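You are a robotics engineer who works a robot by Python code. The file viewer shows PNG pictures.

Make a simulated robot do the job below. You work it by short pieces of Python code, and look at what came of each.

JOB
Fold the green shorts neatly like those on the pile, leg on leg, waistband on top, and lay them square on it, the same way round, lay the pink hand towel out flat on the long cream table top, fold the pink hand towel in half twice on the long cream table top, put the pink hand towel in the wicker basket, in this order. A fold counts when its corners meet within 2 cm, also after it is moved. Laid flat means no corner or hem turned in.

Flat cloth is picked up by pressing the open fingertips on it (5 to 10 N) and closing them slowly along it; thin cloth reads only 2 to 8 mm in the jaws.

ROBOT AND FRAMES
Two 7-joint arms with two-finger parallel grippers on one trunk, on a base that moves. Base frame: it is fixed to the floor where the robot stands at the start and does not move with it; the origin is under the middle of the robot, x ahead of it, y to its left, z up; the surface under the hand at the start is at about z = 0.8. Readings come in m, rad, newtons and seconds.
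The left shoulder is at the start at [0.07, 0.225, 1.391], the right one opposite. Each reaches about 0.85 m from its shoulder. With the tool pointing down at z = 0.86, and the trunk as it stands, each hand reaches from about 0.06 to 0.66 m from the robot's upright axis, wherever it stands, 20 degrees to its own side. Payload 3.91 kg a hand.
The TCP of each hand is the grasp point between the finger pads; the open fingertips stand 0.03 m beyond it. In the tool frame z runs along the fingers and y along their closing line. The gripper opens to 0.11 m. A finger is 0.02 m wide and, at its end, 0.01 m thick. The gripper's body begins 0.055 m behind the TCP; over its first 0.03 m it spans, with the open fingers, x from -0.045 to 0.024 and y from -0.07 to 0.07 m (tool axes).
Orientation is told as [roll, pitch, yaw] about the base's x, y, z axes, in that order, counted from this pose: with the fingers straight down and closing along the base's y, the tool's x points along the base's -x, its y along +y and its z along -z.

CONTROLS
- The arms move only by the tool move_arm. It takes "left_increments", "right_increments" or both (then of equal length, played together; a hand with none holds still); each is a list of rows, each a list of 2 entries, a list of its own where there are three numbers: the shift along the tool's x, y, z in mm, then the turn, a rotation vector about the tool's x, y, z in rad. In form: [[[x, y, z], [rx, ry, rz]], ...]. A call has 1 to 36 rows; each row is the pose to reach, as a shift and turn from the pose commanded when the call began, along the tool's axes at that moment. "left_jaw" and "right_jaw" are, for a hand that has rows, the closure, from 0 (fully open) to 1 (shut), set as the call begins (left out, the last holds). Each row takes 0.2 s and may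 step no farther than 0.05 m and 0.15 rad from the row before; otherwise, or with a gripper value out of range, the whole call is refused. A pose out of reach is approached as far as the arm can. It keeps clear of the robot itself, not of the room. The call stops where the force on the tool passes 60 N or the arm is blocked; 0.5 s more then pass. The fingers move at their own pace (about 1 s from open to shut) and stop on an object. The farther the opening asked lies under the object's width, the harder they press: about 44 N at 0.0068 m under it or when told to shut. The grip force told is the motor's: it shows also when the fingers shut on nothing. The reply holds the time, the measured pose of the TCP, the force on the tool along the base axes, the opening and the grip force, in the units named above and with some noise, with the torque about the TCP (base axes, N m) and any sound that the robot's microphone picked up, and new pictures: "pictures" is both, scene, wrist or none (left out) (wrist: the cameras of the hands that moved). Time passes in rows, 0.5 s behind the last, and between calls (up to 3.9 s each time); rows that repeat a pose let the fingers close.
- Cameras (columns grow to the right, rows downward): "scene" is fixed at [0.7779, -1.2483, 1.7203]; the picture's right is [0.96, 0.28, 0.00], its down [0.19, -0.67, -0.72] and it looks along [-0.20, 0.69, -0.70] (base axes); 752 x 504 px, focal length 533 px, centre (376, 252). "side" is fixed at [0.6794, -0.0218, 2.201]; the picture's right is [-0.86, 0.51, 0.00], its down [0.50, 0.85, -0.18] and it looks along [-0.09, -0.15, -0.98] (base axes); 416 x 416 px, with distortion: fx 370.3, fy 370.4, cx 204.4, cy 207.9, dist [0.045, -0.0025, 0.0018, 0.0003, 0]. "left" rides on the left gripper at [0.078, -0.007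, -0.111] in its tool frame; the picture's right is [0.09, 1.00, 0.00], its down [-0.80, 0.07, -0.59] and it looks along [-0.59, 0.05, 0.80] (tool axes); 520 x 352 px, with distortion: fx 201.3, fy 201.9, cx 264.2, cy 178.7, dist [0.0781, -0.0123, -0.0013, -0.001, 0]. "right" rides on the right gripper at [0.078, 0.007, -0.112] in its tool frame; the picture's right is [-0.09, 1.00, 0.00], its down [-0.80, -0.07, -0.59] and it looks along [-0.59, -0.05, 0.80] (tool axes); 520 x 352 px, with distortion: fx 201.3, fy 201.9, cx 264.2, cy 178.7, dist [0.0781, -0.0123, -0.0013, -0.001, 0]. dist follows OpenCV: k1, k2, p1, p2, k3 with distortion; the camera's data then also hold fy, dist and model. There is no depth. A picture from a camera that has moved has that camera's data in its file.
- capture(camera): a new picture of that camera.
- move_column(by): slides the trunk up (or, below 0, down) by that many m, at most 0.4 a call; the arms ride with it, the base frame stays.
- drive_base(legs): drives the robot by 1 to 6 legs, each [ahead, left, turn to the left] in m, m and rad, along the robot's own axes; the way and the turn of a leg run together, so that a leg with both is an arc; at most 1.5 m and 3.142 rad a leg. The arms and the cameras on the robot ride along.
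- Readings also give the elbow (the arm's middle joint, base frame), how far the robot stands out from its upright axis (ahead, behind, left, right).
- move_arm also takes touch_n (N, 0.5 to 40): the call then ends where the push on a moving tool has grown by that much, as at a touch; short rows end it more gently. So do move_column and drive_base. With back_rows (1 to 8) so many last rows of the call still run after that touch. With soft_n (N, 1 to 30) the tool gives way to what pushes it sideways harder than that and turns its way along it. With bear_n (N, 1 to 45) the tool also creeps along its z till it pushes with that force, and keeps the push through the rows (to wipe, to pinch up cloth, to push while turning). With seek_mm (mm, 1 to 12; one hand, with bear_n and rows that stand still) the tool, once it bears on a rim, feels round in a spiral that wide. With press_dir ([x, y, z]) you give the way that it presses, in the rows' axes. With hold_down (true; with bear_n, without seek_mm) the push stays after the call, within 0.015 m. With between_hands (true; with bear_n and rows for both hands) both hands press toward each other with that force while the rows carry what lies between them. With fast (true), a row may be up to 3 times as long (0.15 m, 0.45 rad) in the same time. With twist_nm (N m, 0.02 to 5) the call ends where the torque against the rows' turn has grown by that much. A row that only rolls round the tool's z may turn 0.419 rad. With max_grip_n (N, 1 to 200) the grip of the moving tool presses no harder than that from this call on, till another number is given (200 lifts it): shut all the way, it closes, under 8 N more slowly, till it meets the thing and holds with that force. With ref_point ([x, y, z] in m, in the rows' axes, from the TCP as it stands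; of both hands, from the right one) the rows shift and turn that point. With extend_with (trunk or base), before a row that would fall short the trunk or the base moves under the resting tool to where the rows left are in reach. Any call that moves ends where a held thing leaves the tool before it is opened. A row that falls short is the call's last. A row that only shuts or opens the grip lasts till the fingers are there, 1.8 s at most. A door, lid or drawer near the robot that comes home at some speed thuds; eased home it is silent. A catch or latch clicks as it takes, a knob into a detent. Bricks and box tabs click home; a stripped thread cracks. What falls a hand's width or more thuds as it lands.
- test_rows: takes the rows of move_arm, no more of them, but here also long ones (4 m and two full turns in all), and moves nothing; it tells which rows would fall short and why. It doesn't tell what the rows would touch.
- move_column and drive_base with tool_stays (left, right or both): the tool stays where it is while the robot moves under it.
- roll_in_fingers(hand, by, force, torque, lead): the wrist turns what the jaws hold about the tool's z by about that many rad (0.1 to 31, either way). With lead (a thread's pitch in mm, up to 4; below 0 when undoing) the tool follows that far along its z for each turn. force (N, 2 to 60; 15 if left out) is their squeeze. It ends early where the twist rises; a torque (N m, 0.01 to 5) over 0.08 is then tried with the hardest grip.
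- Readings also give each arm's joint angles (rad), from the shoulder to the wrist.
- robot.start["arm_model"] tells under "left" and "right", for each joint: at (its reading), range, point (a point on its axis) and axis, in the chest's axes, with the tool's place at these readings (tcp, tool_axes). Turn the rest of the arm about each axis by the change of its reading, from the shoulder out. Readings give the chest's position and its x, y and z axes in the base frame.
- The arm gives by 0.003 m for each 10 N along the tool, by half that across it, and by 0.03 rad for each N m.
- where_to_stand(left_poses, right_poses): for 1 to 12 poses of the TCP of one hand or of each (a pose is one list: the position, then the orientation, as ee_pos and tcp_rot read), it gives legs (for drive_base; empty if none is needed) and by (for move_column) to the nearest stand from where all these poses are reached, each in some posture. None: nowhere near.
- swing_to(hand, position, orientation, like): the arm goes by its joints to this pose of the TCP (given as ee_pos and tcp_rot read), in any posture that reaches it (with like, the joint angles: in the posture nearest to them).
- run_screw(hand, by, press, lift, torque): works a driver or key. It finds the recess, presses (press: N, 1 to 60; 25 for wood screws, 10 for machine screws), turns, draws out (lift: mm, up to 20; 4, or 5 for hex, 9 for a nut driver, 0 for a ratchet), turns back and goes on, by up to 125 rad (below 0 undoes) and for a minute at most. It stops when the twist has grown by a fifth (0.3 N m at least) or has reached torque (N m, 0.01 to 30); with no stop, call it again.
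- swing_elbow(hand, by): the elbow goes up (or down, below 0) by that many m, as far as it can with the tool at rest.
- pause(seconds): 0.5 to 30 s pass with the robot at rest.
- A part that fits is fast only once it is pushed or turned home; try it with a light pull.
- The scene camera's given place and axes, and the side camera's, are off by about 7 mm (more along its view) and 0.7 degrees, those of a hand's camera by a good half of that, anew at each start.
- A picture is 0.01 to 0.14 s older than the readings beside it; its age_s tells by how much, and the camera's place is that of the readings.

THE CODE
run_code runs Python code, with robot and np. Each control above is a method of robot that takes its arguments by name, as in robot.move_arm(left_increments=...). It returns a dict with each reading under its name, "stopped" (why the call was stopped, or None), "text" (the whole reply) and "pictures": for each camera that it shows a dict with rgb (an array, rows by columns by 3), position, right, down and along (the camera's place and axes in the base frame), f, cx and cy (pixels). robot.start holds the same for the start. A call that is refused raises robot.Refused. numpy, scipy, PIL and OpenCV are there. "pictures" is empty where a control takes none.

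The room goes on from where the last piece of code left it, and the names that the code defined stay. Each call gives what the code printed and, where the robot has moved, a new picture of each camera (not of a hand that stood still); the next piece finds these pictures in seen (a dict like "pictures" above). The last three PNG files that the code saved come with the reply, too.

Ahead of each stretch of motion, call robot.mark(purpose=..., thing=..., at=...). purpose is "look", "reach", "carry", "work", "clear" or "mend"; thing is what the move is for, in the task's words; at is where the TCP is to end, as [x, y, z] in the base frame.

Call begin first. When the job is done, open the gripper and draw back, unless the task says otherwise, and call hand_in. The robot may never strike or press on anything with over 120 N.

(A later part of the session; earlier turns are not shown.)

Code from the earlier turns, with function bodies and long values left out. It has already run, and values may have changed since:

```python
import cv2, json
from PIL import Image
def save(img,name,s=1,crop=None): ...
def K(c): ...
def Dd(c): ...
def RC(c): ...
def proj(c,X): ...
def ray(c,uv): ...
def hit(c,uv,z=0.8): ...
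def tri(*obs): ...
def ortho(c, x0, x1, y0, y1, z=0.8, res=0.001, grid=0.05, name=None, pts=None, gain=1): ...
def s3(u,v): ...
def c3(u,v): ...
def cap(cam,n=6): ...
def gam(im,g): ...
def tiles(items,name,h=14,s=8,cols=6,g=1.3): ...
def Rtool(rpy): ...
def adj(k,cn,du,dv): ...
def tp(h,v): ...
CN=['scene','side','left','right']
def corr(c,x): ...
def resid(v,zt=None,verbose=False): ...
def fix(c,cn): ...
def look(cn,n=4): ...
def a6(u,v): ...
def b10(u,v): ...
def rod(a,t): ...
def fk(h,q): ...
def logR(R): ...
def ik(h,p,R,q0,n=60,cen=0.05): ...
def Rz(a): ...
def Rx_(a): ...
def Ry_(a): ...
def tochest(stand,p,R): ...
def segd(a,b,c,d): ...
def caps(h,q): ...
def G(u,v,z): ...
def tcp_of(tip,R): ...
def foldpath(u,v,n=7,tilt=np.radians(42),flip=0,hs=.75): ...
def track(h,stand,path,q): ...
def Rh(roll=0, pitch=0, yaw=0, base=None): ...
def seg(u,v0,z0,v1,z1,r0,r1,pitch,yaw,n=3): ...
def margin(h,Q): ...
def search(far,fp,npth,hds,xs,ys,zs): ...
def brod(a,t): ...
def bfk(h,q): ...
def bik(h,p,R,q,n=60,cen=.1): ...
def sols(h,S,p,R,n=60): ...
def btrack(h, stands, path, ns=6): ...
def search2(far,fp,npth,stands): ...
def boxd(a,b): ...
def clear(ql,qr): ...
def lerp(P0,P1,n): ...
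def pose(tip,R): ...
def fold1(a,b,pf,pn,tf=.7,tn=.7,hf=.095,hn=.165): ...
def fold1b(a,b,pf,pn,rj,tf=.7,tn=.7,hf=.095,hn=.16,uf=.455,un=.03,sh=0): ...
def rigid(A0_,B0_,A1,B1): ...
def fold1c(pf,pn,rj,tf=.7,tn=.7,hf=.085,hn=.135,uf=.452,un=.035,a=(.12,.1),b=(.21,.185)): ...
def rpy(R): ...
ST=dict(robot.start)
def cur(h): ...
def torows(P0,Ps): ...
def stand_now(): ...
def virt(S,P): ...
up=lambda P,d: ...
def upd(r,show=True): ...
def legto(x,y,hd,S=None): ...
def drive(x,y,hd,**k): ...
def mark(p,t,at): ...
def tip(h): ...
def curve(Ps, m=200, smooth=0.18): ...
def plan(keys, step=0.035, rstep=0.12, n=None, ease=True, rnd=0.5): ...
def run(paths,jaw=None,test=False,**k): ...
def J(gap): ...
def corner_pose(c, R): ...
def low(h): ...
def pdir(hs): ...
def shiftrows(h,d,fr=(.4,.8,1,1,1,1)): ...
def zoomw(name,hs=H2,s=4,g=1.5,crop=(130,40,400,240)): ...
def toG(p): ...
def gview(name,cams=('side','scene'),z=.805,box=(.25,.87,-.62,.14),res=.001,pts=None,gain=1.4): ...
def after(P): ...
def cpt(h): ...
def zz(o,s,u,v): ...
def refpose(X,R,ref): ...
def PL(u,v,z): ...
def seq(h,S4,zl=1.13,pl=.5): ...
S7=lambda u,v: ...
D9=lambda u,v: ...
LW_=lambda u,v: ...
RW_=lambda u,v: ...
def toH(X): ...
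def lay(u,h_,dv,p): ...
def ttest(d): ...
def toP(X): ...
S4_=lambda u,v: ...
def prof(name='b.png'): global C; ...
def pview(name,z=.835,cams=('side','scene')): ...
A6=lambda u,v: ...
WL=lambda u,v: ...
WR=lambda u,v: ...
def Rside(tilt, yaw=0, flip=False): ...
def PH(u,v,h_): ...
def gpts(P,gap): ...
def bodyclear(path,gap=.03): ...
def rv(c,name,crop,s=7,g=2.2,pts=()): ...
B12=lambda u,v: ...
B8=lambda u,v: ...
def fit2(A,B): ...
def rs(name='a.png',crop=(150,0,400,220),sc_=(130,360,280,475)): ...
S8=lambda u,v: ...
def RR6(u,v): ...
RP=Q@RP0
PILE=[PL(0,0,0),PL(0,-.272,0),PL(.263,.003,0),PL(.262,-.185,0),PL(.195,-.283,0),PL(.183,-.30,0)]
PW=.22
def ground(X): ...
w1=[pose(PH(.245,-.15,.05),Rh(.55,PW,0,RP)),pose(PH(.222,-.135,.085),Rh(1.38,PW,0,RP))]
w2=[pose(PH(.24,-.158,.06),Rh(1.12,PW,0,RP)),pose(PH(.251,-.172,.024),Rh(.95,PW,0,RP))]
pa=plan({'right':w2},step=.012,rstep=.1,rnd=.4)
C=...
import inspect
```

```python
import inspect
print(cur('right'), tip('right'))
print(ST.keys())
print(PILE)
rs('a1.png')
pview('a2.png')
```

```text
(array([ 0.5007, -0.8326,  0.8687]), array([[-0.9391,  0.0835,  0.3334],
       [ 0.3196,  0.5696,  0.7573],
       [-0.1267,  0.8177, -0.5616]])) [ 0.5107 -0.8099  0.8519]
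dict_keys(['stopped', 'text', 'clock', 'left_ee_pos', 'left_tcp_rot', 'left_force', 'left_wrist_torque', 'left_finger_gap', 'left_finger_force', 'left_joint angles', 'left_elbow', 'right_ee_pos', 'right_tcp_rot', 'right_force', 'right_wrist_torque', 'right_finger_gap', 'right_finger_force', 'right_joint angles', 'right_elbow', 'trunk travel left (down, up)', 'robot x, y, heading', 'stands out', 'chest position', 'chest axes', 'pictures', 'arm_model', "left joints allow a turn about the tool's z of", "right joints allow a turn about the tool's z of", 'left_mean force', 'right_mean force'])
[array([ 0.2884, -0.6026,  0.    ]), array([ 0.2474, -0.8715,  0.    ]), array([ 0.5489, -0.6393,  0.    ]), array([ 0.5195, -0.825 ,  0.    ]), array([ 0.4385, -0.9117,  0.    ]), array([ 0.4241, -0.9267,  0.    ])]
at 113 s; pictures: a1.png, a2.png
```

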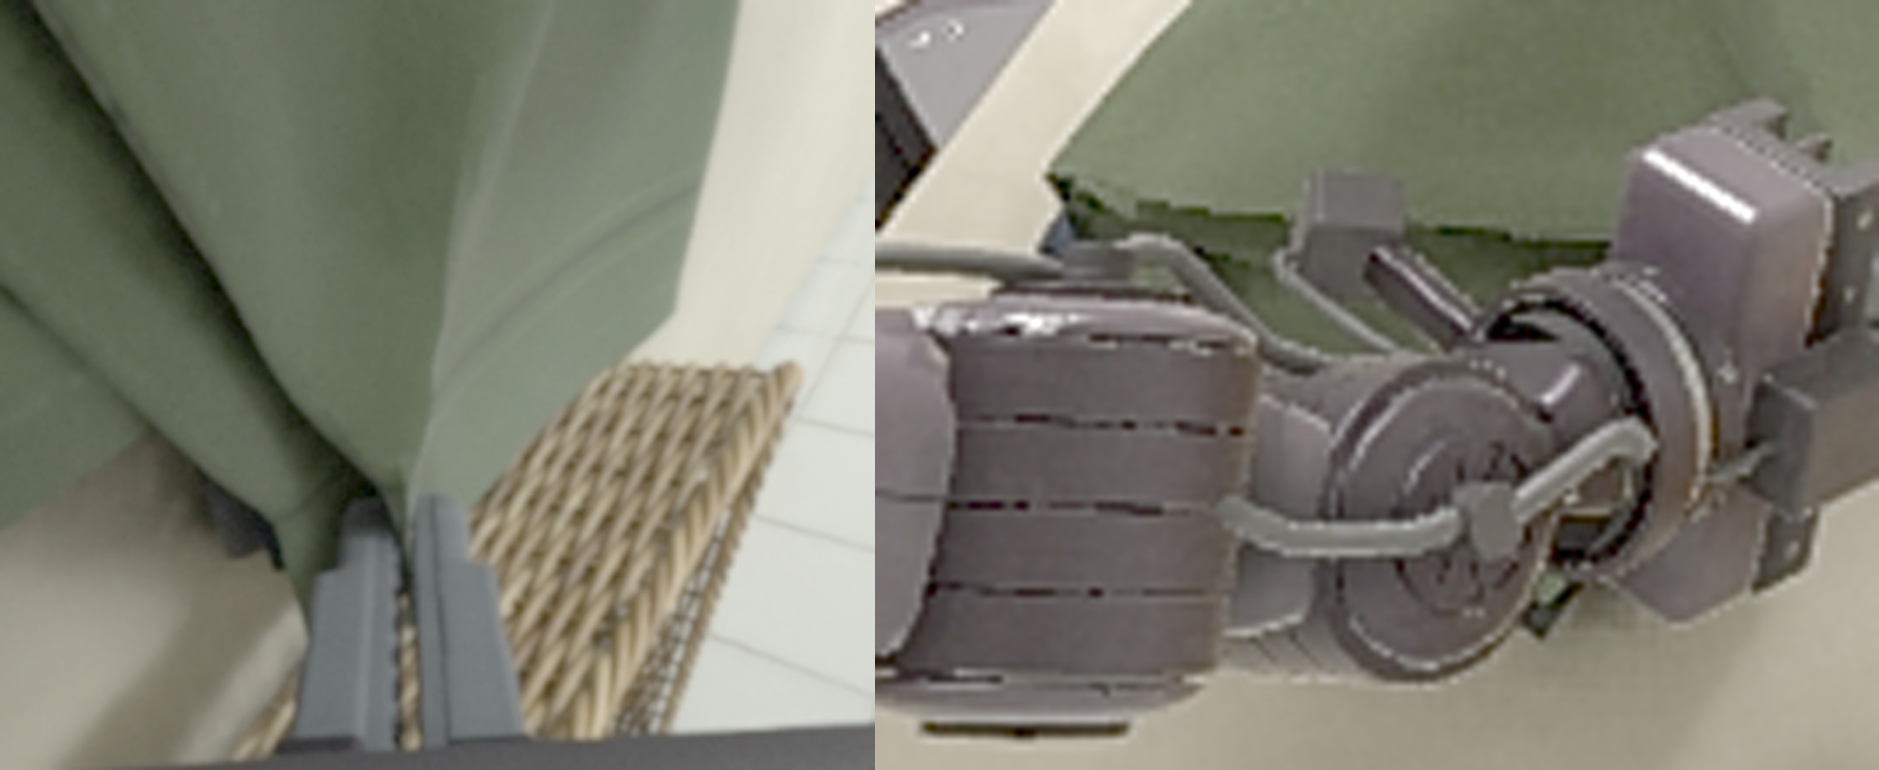

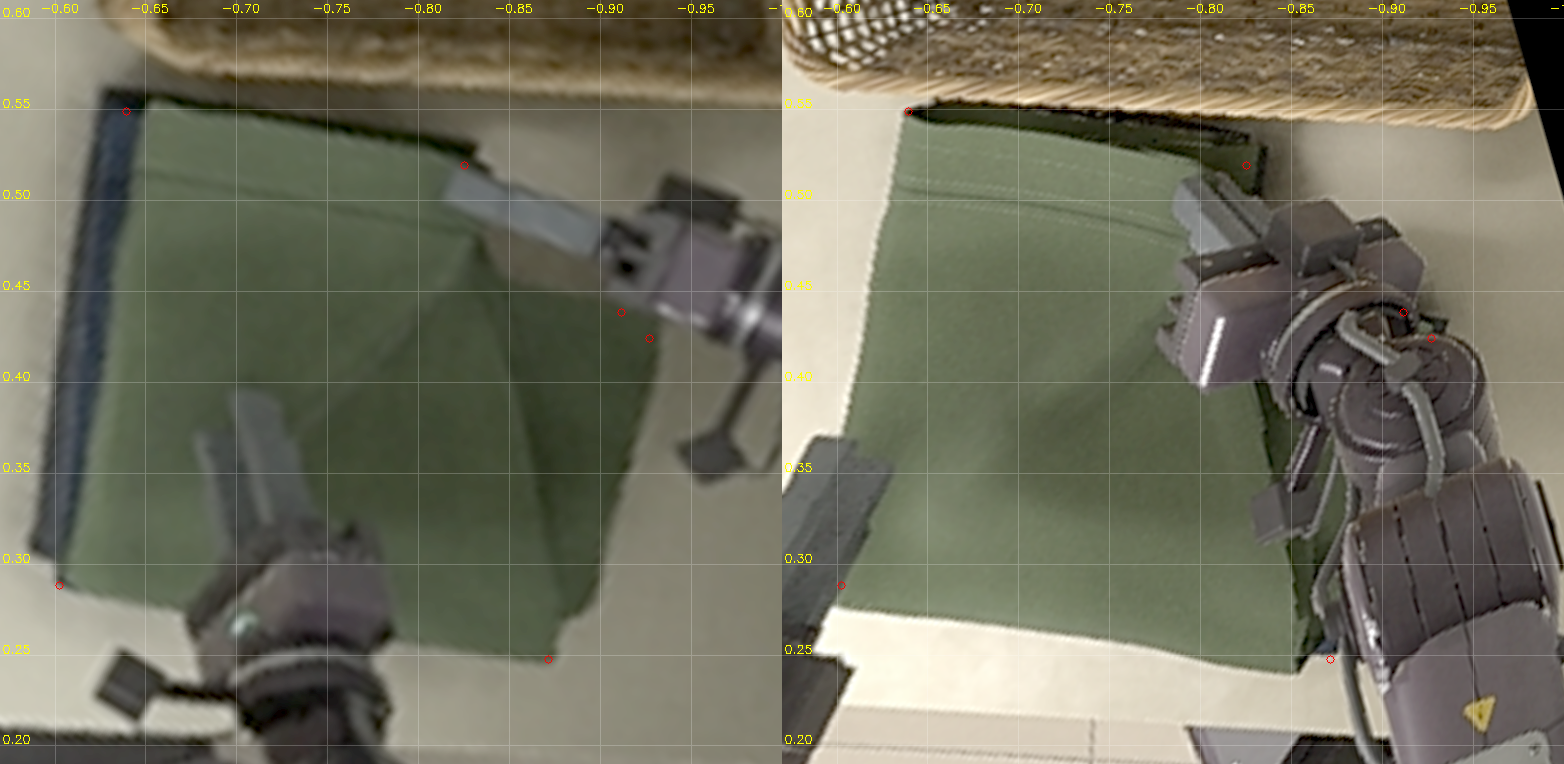

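```python
p,R=cur('right')
s1=p+0.010*R[:,1]
out=-R[:,2].copy(); out[2]=0; out/=np.linalg.norm(out)
rows=[(p+0.002*R[:,1],R),(p+0.006*R[:,1],R),(s1,R),(s1+out*0.004,R),(s1+out*0.014-[0,0,.001],R),(s1+out*0.028-[0,0,.001],R),(s1+out*0.045+[0,0,.006],R),(s1+out*0.06+[0,0,.02],R),(s1+out*0.068+[0,0,.032],R)]
print(ttest({'right':rows}))
mark('clear','green shorts',rows[-1][0])
r=run({'right':rows},jaw={'right':J(0.024)})
rs('b1.png')
C['side']=look('side',6)
pview('b2.png')
```

```text
every row is in reach
t 115.1 stopped: None base [-0.0714, -0.7233, -0.112] chest z 1.3364
  left [0.3734, -0.6622, 0.9257] [0.85, -0.005, -1.689] F [-1.9, -1.0, 0.8] gap 0.0304 0.1 q [1.182, 0.735, -2.208, 2.058, 0.387, -1.241, 0.089]
  right [0.4731, -0.8892, 0.9085] [0.967, -0.126, -0.328] F [4.6, 1.0, -0.8] gap 0.0239 0.1 q [0.84, 0.763, -1.302, 1.306, -0.56, 0.367, 2.089]
  >> ["right joints allow a turn about the tool's z of: [1.745, -5.76]"]
at 115 s; pictures: scene, right, side, b1.png, b2.png
```

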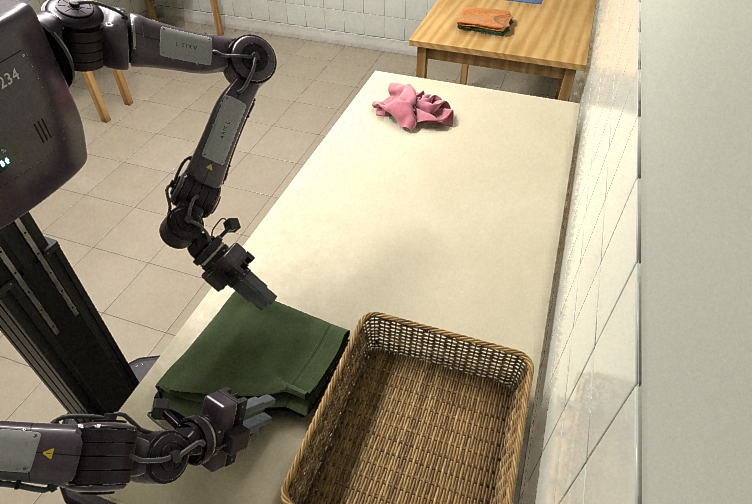

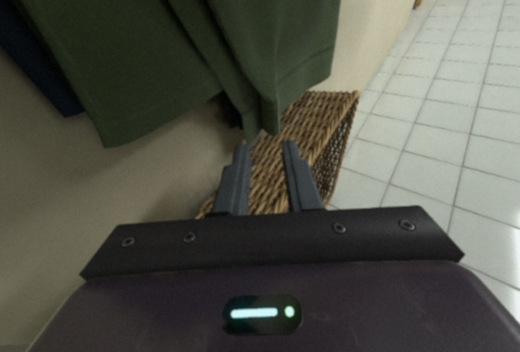

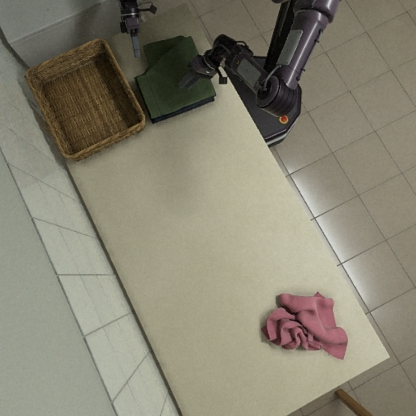

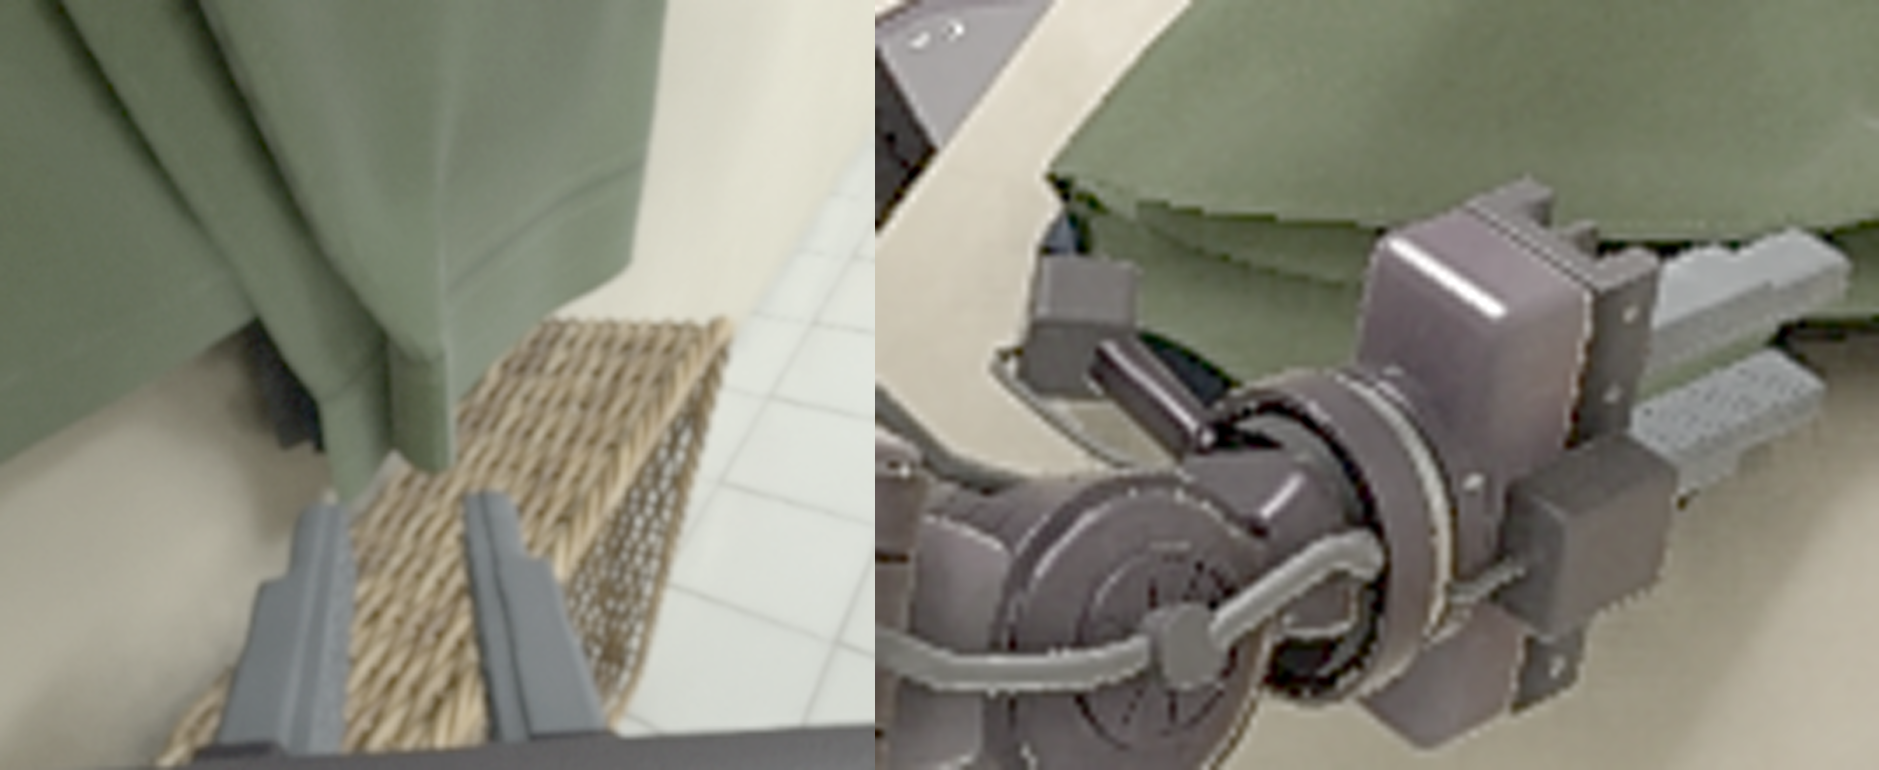

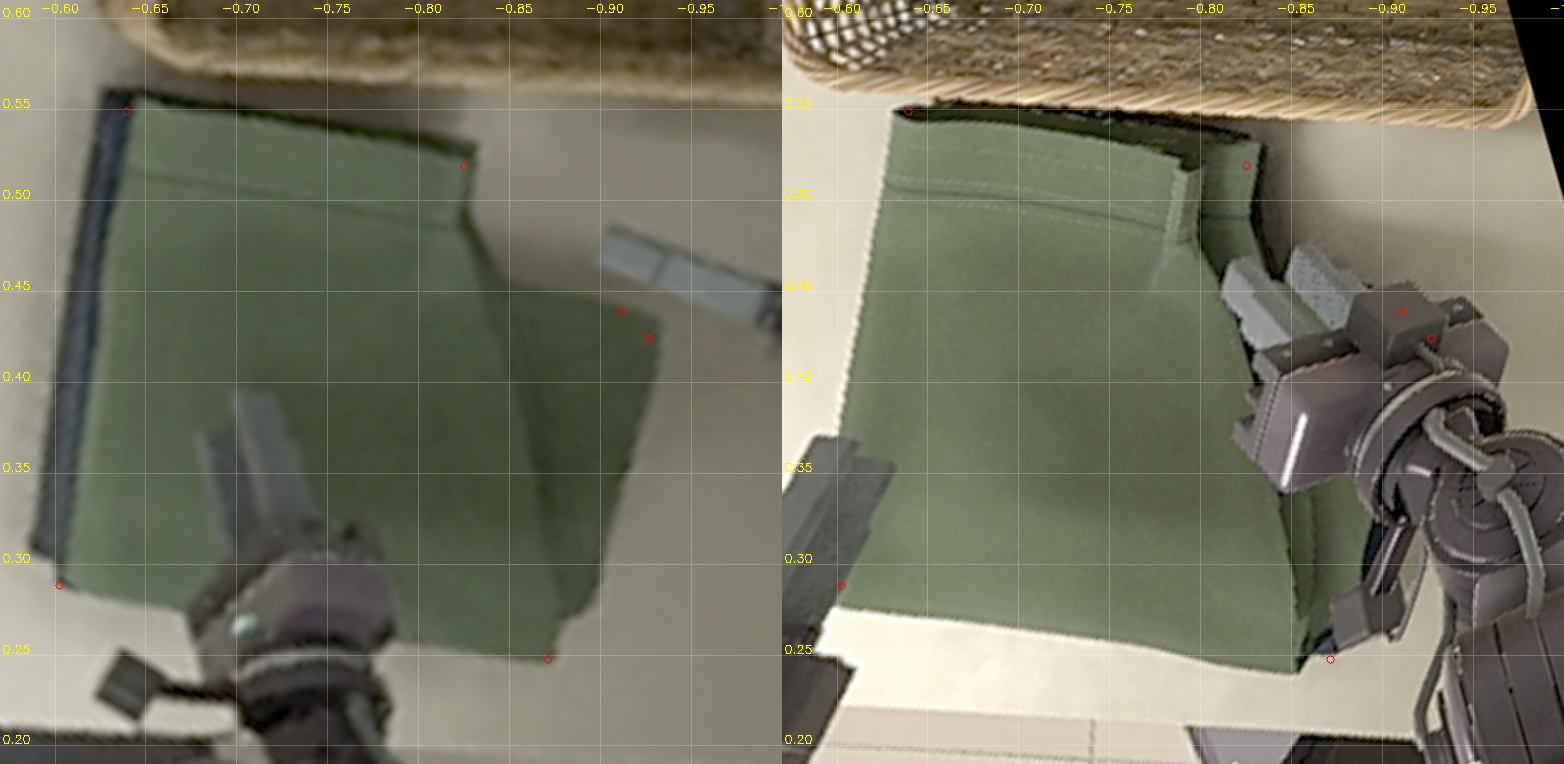

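```python
rv(C['right'],'c1.png',(215,70,315,160),s=10)
rv(C['scene'],'c2.png',(260,365,340,435),s=12)
```

```text
at 115 s; pictures: c1.png, c2.png
```

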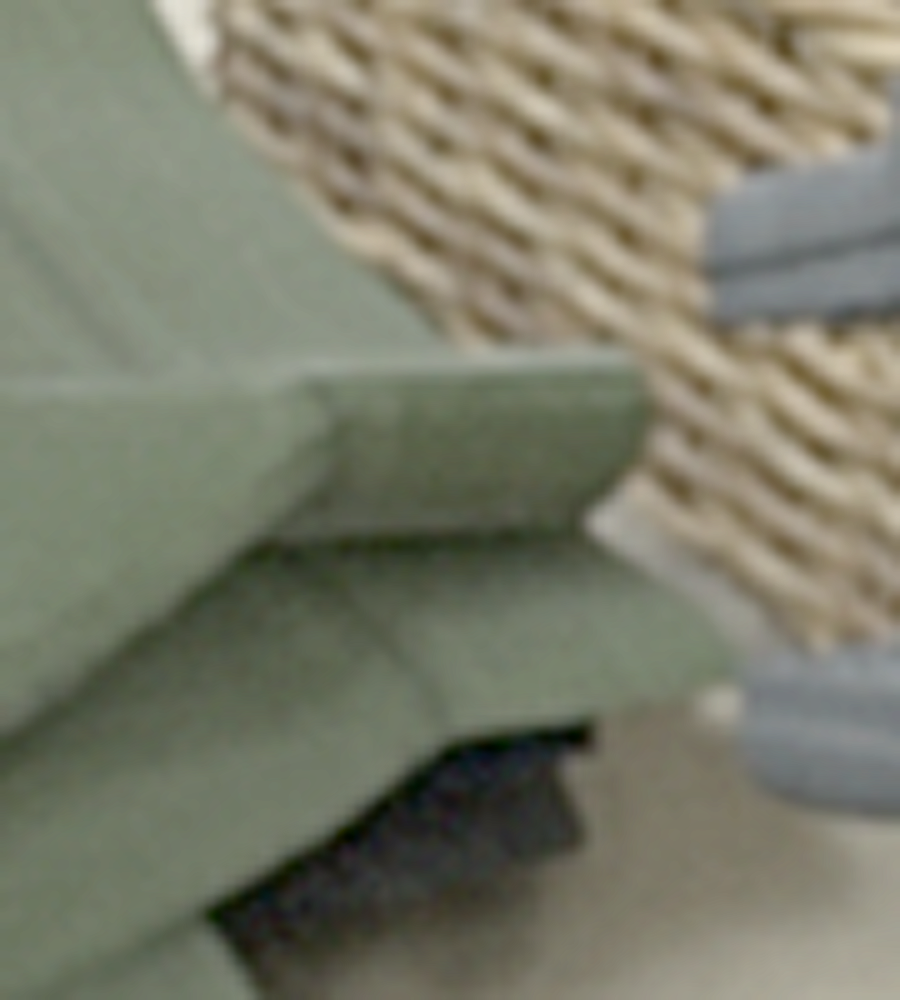

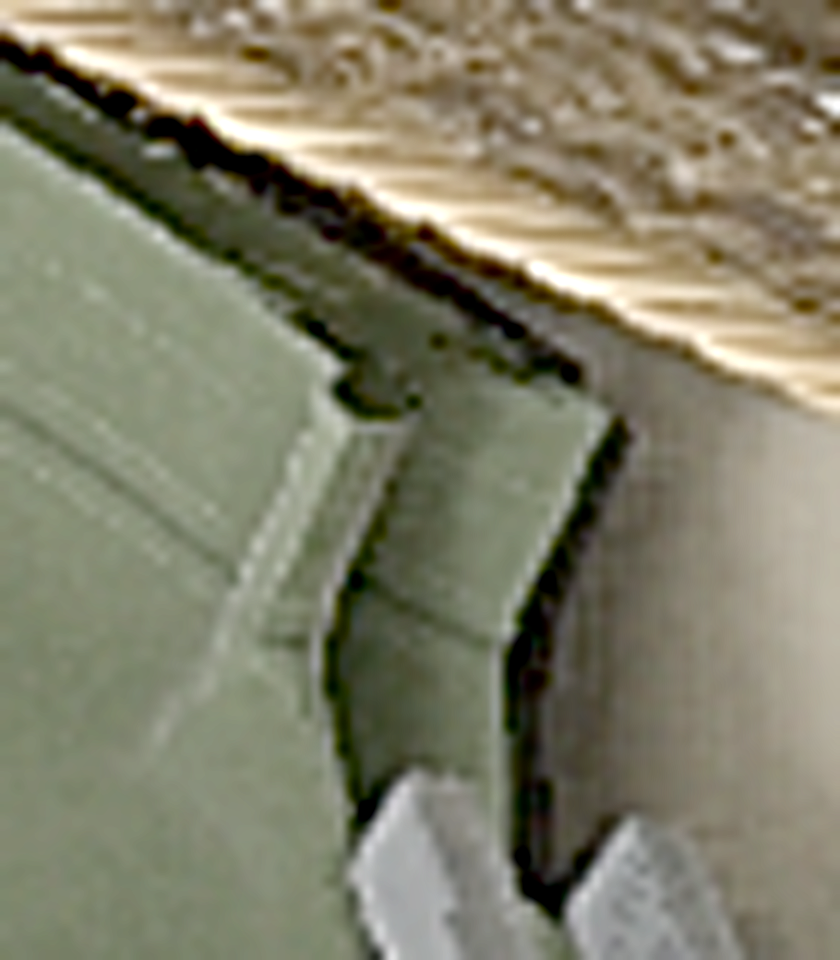

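```python
def unrv(crop,s,x,y):
    W=(crop[2]-crop[0])*s
    return np.array([crop[0]+(W-1-y+.5)/s-.5, crop[1]+(x+.5)/s-.5])
cr=(215,70,315,160);cs=(260,365,340,435)
pairs={'Ltop':((625,352),(335,378)),'Lmid':((645,420),(355,420)),'Llow':((590,520),(418,405)),'R':((738,660),(612,412)),'Rband':((450,742),(503,645)),'Lbandtop':((305,378),(240,578)),'Lbandlow':((265,545),(318,640))}
for k,(a,b) in pairs.items():
    o=tri((C['right'],unrv(cr,10,*a)),(C['scene'],unrv(cs,12,*b)))
    X=o[0] if isinstance(o,tuple) else o
    print(k,o,toP(X))
```

```text
Ltop (array([ 0.5284, -0.8035,  0.8614]), [array([ 1. , -0.8]), array([0.1, 0.8])]) [ 0.2675 -0.1624  0.0344]
Lmid (array([ 0.5241, -0.81  ,  0.8595]), [array([ 2.9, -2.2]), array([0.1, 2.3])]) [ 0.2643 -0.1696  0.0325]
Llow (array([ 0.5244, -0.809 ,  0.8433]), [array([ 1.4, -1.1]), array([0. , 1.2])]) [ 0.2644 -0.1685  0.0163]
R (array([ 0.5316, -0.8325,  0.8352]), [array([-0.4,  0.3]), array([ 0. , -0.3])]) [ 0.2751 -0.1906  0.0082]
Rband (array([ 0.4924, -0.8284,  0.8359]), [array([ 1.5, -1.1]), array([-0.,  1.])]) [ 0.2357 -0.1924  0.0089]
Lbandtop (array([ 0.4928, -0.7956,  0.8584]), [array([ 1.5, -1.3]), array([0.2, 1.1])]) [ 0.2312 -0.16    0.0314]
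Lbandlow (array([ 0.4849, -0.8047,  0.8461]), [array([ 1.8, -1.6]), array([0.1, 1.3])]) [ 0.2247 -0.1702  0.0191]
at 115 s; pictures: none, as the robot has not moved
```

```python
import os,glob,time
fs=sorted(glob.glob('*.png'),key=os.path.getmtime)
print(os.getcwd());print([(f,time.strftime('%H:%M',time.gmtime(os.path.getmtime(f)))) for f in fs])
for d_ in ['.','..','/tmp']:
    try: print(d_,os.listdir(d_)[:80])
    except Exception as e: print(e)
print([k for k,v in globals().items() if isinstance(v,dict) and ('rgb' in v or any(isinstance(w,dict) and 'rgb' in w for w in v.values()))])
```

```text
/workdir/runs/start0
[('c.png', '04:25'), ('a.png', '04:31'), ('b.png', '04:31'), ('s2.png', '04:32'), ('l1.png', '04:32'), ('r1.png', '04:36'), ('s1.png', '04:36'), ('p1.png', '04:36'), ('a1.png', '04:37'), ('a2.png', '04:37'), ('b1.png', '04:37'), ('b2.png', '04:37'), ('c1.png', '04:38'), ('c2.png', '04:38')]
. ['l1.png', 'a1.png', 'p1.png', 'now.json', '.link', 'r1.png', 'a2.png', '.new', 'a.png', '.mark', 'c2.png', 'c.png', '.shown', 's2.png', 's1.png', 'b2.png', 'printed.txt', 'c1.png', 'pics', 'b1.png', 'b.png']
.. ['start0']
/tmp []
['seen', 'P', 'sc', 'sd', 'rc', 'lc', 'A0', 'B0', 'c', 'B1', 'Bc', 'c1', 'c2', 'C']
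at 115 s; pictures: none, as the robot has not moved
```

```python
fs=sorted(glob.glob('pics/*'),key=os.path.getmtime)
print(len(fs));print([os.path.basename(f) for f in fs][:400])
```

```text
1468
['136_right.png', '001_scene.png', '576_scene.json', '629_side.json', '124_side.json', '021_right.json', '257_scene.png', '687_left.png', '374_scene.json', '573_right.png', '513_scene.png', '714_right.json', '345_side.png', '162_left.png', '092_side.json', '511_scene.json', '636_left.json', '577_scene.json', '403_right.json', '139_right.png', '245_scene.png', '392_side.png', '391_right.json', '624_scene.json', '571_right.json', '695_right.json', '083_left.json', '168_left.png', '268_side.json', '060_side.png', '178_side.png', '100_scene.json', '555_right.png', '675_scene.json', '454_scene.json', '131_scene.png', '351_left.json', '442_left.png', '196_side.json', '569_right.png', '398_side.json', '577_scene.png', '001_right.png', '536_right.png', '012_side.png', '565_left.json', '704_scene.png', '056_right.png', '696_left.png', '028_right.json', '184_left.json', '696_scene.json', '251_left.json', '164_left.png', '421_left.json', '178_side.json', '326_left.json', '152_left.json', '040_side.png', '139_left.png', '486_right.json', '243_scene.png', '593_right.json', '594_right.json', '309_side.json', '014_side.png', '580_side.png', '247_side.png', '220_side.json', '602_scene.json', '111_side.png', '425_scene.png', '358_right.png', '060_left.json', '240_right.png', '092_scene.png', '561_scene.png', '611_right.png', '331_side.png', '036_scene.png', '369_side.png', '033_side.png', '721_scene.png', '344_side.png', '664_right.json', '100_left.png', '641_left.png', '119_side.png', '517_scene.png', '092_right.png', '553_right.json', '100_side.png', '711_right.png', '086_right.json', '124_scene.json',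 '435_side.json', '357_right.png', '702_right.json', '551_left.json', '217_left.json', '085_left.json', '485_right.png', '377_left.json', '422_left.png', '561_scene.json', '524_side.json', '124_left.json', '146_side.png', '056_right.json', '708_scene.png', '011_side.png', '535_right.png', '718_scene.png', '137_right.json', '317_side.json', '698_right.png', '184_left.png', '454_side.png', '041_side.png', '637_left.json', '551_scene.json', '446_right.png', '482_right.json', '376_side.png', '411_left.json', '485_right.json', '173_scene.json', '354_left.png', '624_scene.png', '188_right.png', '010_side.png', '359_right.png', '372_side.json', '167_right.json', '229_left.png', '330_scene.png', '549_scene.json', '233_right.json', '163_left.json', '097_right.png', '167_right.png', '660_right.json', '242_right.png', '467_scene.json', '152_left.png', '207_scene.json', '217_right.png', '165_right.png', '705_scene.png', '431_side.json', '484_right.json', '554_right.png', '582_side.json', '100_right.png', '429_scene.png', '424_right.json', '107_scene.json', '726_side.json', '406_scene.png', '475_left.json', '365_side.png', '682_side.json', '610_right.png', '689_left.png', '596_scene.json', '392_scene.png', '260_scene.png', '099_right.png', '449_left.json', '312_side.png', '170_scene.json', '583_side.json', '604_scene.png', '342_scene.png', '504_right.png', '191_right.png', '427_scene.json', '444_right.json', '633_left.json', '247_right.png', '263_side.png', '187_right.json', '168_side.png', '402_right.png', '615_right.json', '396_scene.json', '722_scene.json', '629_side.png', '104_side.json', '392_left.png', '351_left.png', '585_right.png', '399_left.png', '650_right.json', '048_left.png', '388_left.png', '672_scene.png', '042_side.png', '560_scene.png', '347_side.png', '009_side.png',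 '636_left.png', '653_scene.json', '000_scene.png', '385_scene.png', '127_side.png', '664_right.png', '492_right.png', '541_right.png', '271_scene.png', '231_left.png', '454_right.json', '497_right.png', '418_scene.json', '526_left.json', '206_right.json', '258_scene.png', '352_left.json', '139_side.json', '675_scene.png', '559_scene.png', '265_side.png', '153_left.json', '633_side.png', '377_left.png', '403_scene.png', '030_right.json', '344_side.json', '625_scene.png', '206_right.png', '511_scene.png', '514_scene.json', '047_left.png', '475_left.png', '516_scene.png', '131_scene.json', '527_left.png', '585_right.json', '487_right.png', '589_right.png', '512_scene.png', '585_side.png', '120_side.json', '724_side.json', '031_scene.json', '558_right.png', '182_left.json', '534_right.png', '319_scene.png', '370_side.png', '217_side.png', '367_side.json', '326_left.png', '673_scene.json', '439_left.json', '635_left.json', '707_scene.json', '224_scene.json', '185_left.json', '443_right.png', '395_scene.json', '523_side.png', '115_scene.json', '663_right.json', '028_side.png', '100_left.json', '506_right.png', '381_scene.json', '422_left.json', '691_right.json', '676_scene.png', '039_scene.png', '677_scene.json', '000_left.json', '668_scene.json', '712_right.json', '617_right.json', '380_right.png', '669_left.png', '169_scene.png', '304_right.png', '626_scene.png', '060_scene.png', '016_left.json', '669_scene.png', '407_scene.json', '159_scene.png', '597_scene.png', '441_left.json', '006_scene.png', '449_scene.png', '425_scene.json', '078_scene.json', '653_left.png', '153_left.png', '044_side.png', '028_left.png', '205_right.json', '172_scene.png', '622_scene.json', '517_scene.json', '371_side.json', '255_right.json', '001_right.json', '259_scene.png', '371_side.png', '217_right.json',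 '036_scene.json', '669_right.json', '699_right.png', '117_scene.png', '660_right.png', '694_right.png', '621_scene.json', '485_scene.json', '132_scene.json', '000_left.png', '462_scene.png', '199_scene.png', '595_right.json', '159_scene.json', '568_right.json', '002_scene.png', '696_right.json', '503_right.json', '353_left.png', '423_right.json', '030_scene.json', '180_side.png', '121_scene.png', '729_scene.json', '487_right.json', '550_scene.png', '225_side.json', '428_scene.json', '729_side.png', '323_left.json', '657_right.png', '240_right.json', '470_side.json', '497_right.json', '264_side.json', '392_left.json', '073_side.json', '432_side.json', '096_left.json', '494_right.json', '135_left.json', '470_side.png', '360_right.png', '137_right.png', '007_scene.png', '244_scene.json', '207_left.png', '485_side.png', '434_side.png', '695_right.png', '665_scene.json', '665_scene.png', '510_scene.png', '022_right.png', '260_side.png', '609_right.json', '485_left.json', '264_side.png', '700_right.json', '551_scene.png', '548_scene.png', '083_left.png', '535_right.json', '506_right.json', '037_scene.png', '729_right.png', '563_scene.json', '044_side.json', '386_side.json', '659_right.png', '630_side.png', '115_left.json', '247_left.png', '030_left.png', '028_left.json', '115_right.png', '175_side.json', '339_scene.json', '430_scene.json', '106_scene.json', '089_right.png', '699_right.json', '565_side.json', '420_side.json', '397_side.json', '381_left.png', '648_right.json', '387_side.png', '060_scene.json', '221_side.json', '411_left.png', '685_left.json', '449_side.json']
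at 115 s; pictures: none, as the robot has not moved
```

```python
fs=sorted(glob.glob('pics/*_scene.png'))
keep=[];prev=None
for f in fs:
    im=np.array(Image.open(f).convert('RGB'))
    g=cv2.GaussianBlur(im,(0,0),2).astype(float)
    if prev is None or (np.abs(g-prev).max(2)>30).mean()>0.002: keep.append((f,im));prev=g
print(len(keep),[os.path.basename(f)[:3] for f,_ in keep])
T_=[]
for f,im in keep:
    t=cv2.resize(gam(im,1.4)[130:500,130:600],(282,222),interpolation=cv2.INTER_AREA).copy();cv2.putText(t,os.path.basename(f)[:3],(3,16),0,.6,(255,0,0),2);T_.append(t)
while len(T_)%7:T_.append(T_[0]*0)
Image.fromarray(np.vstack([np.hstack(T_[i:i+7]) for i in range(0,len(T_),7)])).save('d1.png')
```

```text
36 ['000', '031', '033', '077', '092', '100', '112', '117', '130', '159', '198', '218', '235', '243', '256', '259', '270', '306', '318', '329', '373', '384', '395', '406', '417', '462', '465', '508', '547', '559', '574', '619', '653', '665', '672', '717']
at 115 s; pictures: d1.png
```

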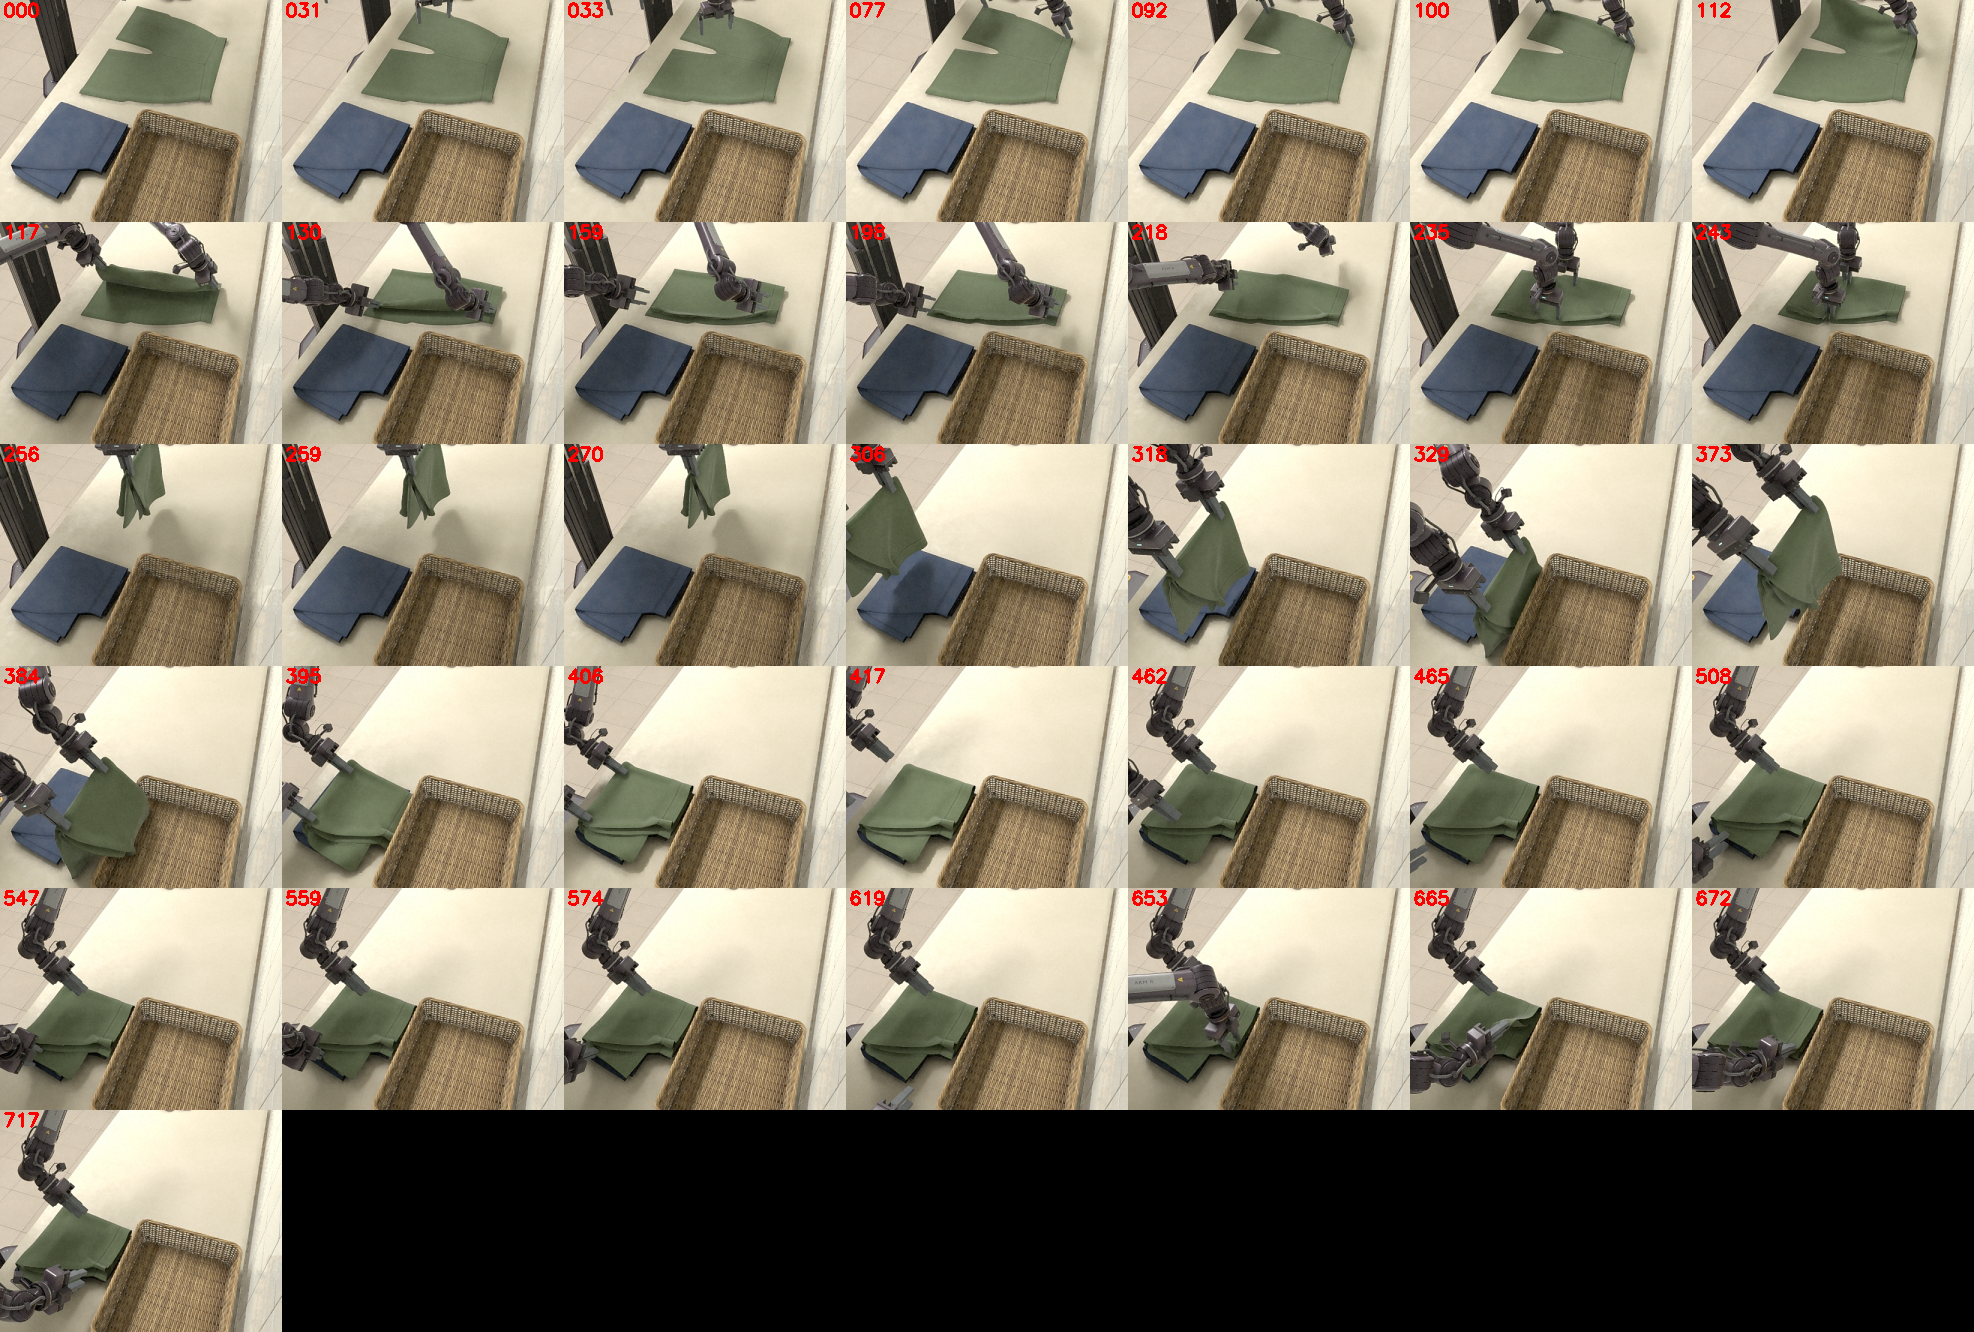

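```python
def avg(i0,i1):
    L=[np.array(Image.open(f).convert('RGB')).astype(float) for f in fs if i0<=int(os.path.basename(f)[:3])<i1]
    return np.mean(L,0).astype(np.uint8)
def cz(im,cr,s): return cv2.resize(gam(im,2.0)[cr[1]:cr[3],cr[0]:cr[2]],None,fx=s,fy=s,interpolation=cv2.INTER_CUBIC)
a=cz(avg(218,235),(280,205,520,315),7)
b=np.hstack([cz(avg(417,462),(250,320,370,430),7),cz(avg(717,800),(250,320,370,430),7)])
Image.fromarray(np.vstack([a,b])).save('d2.png')
```

```text
at 115 s; pictures: d2.png
```

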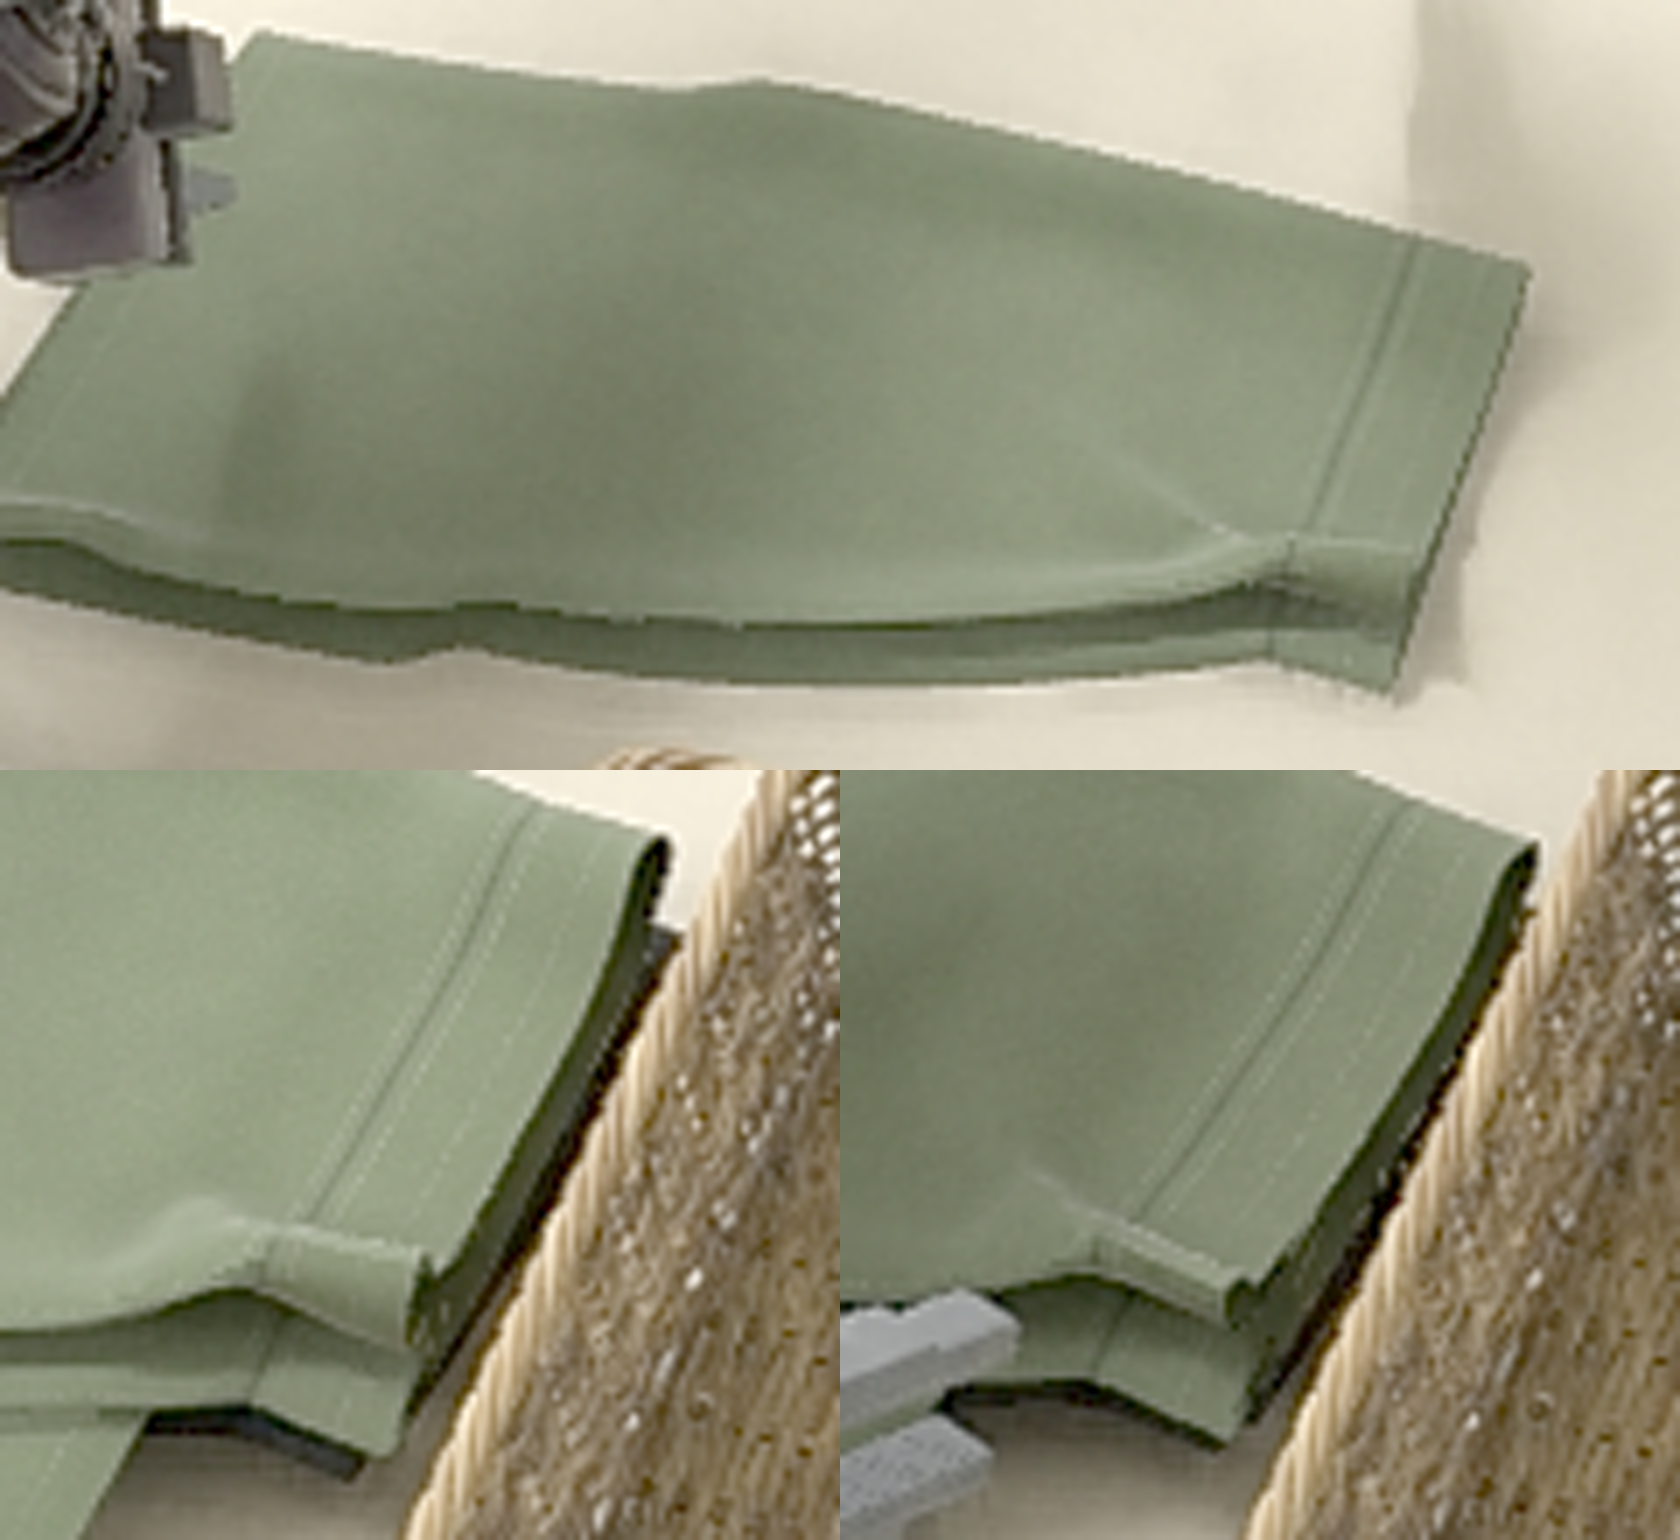

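```python
C['left']=look('left',10);C['right']=look('right',12);C['scene']=look('scene',12);C['side']=look('side',12)
Xc=PH(0.266,-0.168,0.025)
T_=[]
for cn,w in(('left',30),('right',30),('scene',22),('side',15)):
    c=C[cn];u=proj(c,Xc);print(cn,u)
    im=gam(c['rgb'],2.0);pad=cv2.copyMakeBorder(im,60,60,60,60,cv2.BORDER_CONSTANT)
    x0,y0=int(u[0])-w+60,int(u[1])-w+60
    t=pad[y0:y0+2*w,x0:x0+2*w]
    t=cv2.resize(t,(720,720),interpolation=cv2.INTER_LANCZOS4) if t.size else np.zeros((720,720,3),np.uint8)
    T_.append(t)
Image.fromarray(np.vstack([np.hstack(T_[:2]),np.hstack(T_[2:])])).save('d3.png')
save(gam(C['left']['rgb'],1.8),'d4.png',2)
```

```text
left [291.2574 178.111 ]
right [270.5061 130.4917]
scene [306.194  398.1806]
side [136.8542  79.021 ]
at 115 s; pictures: d3.png, d4.png
```

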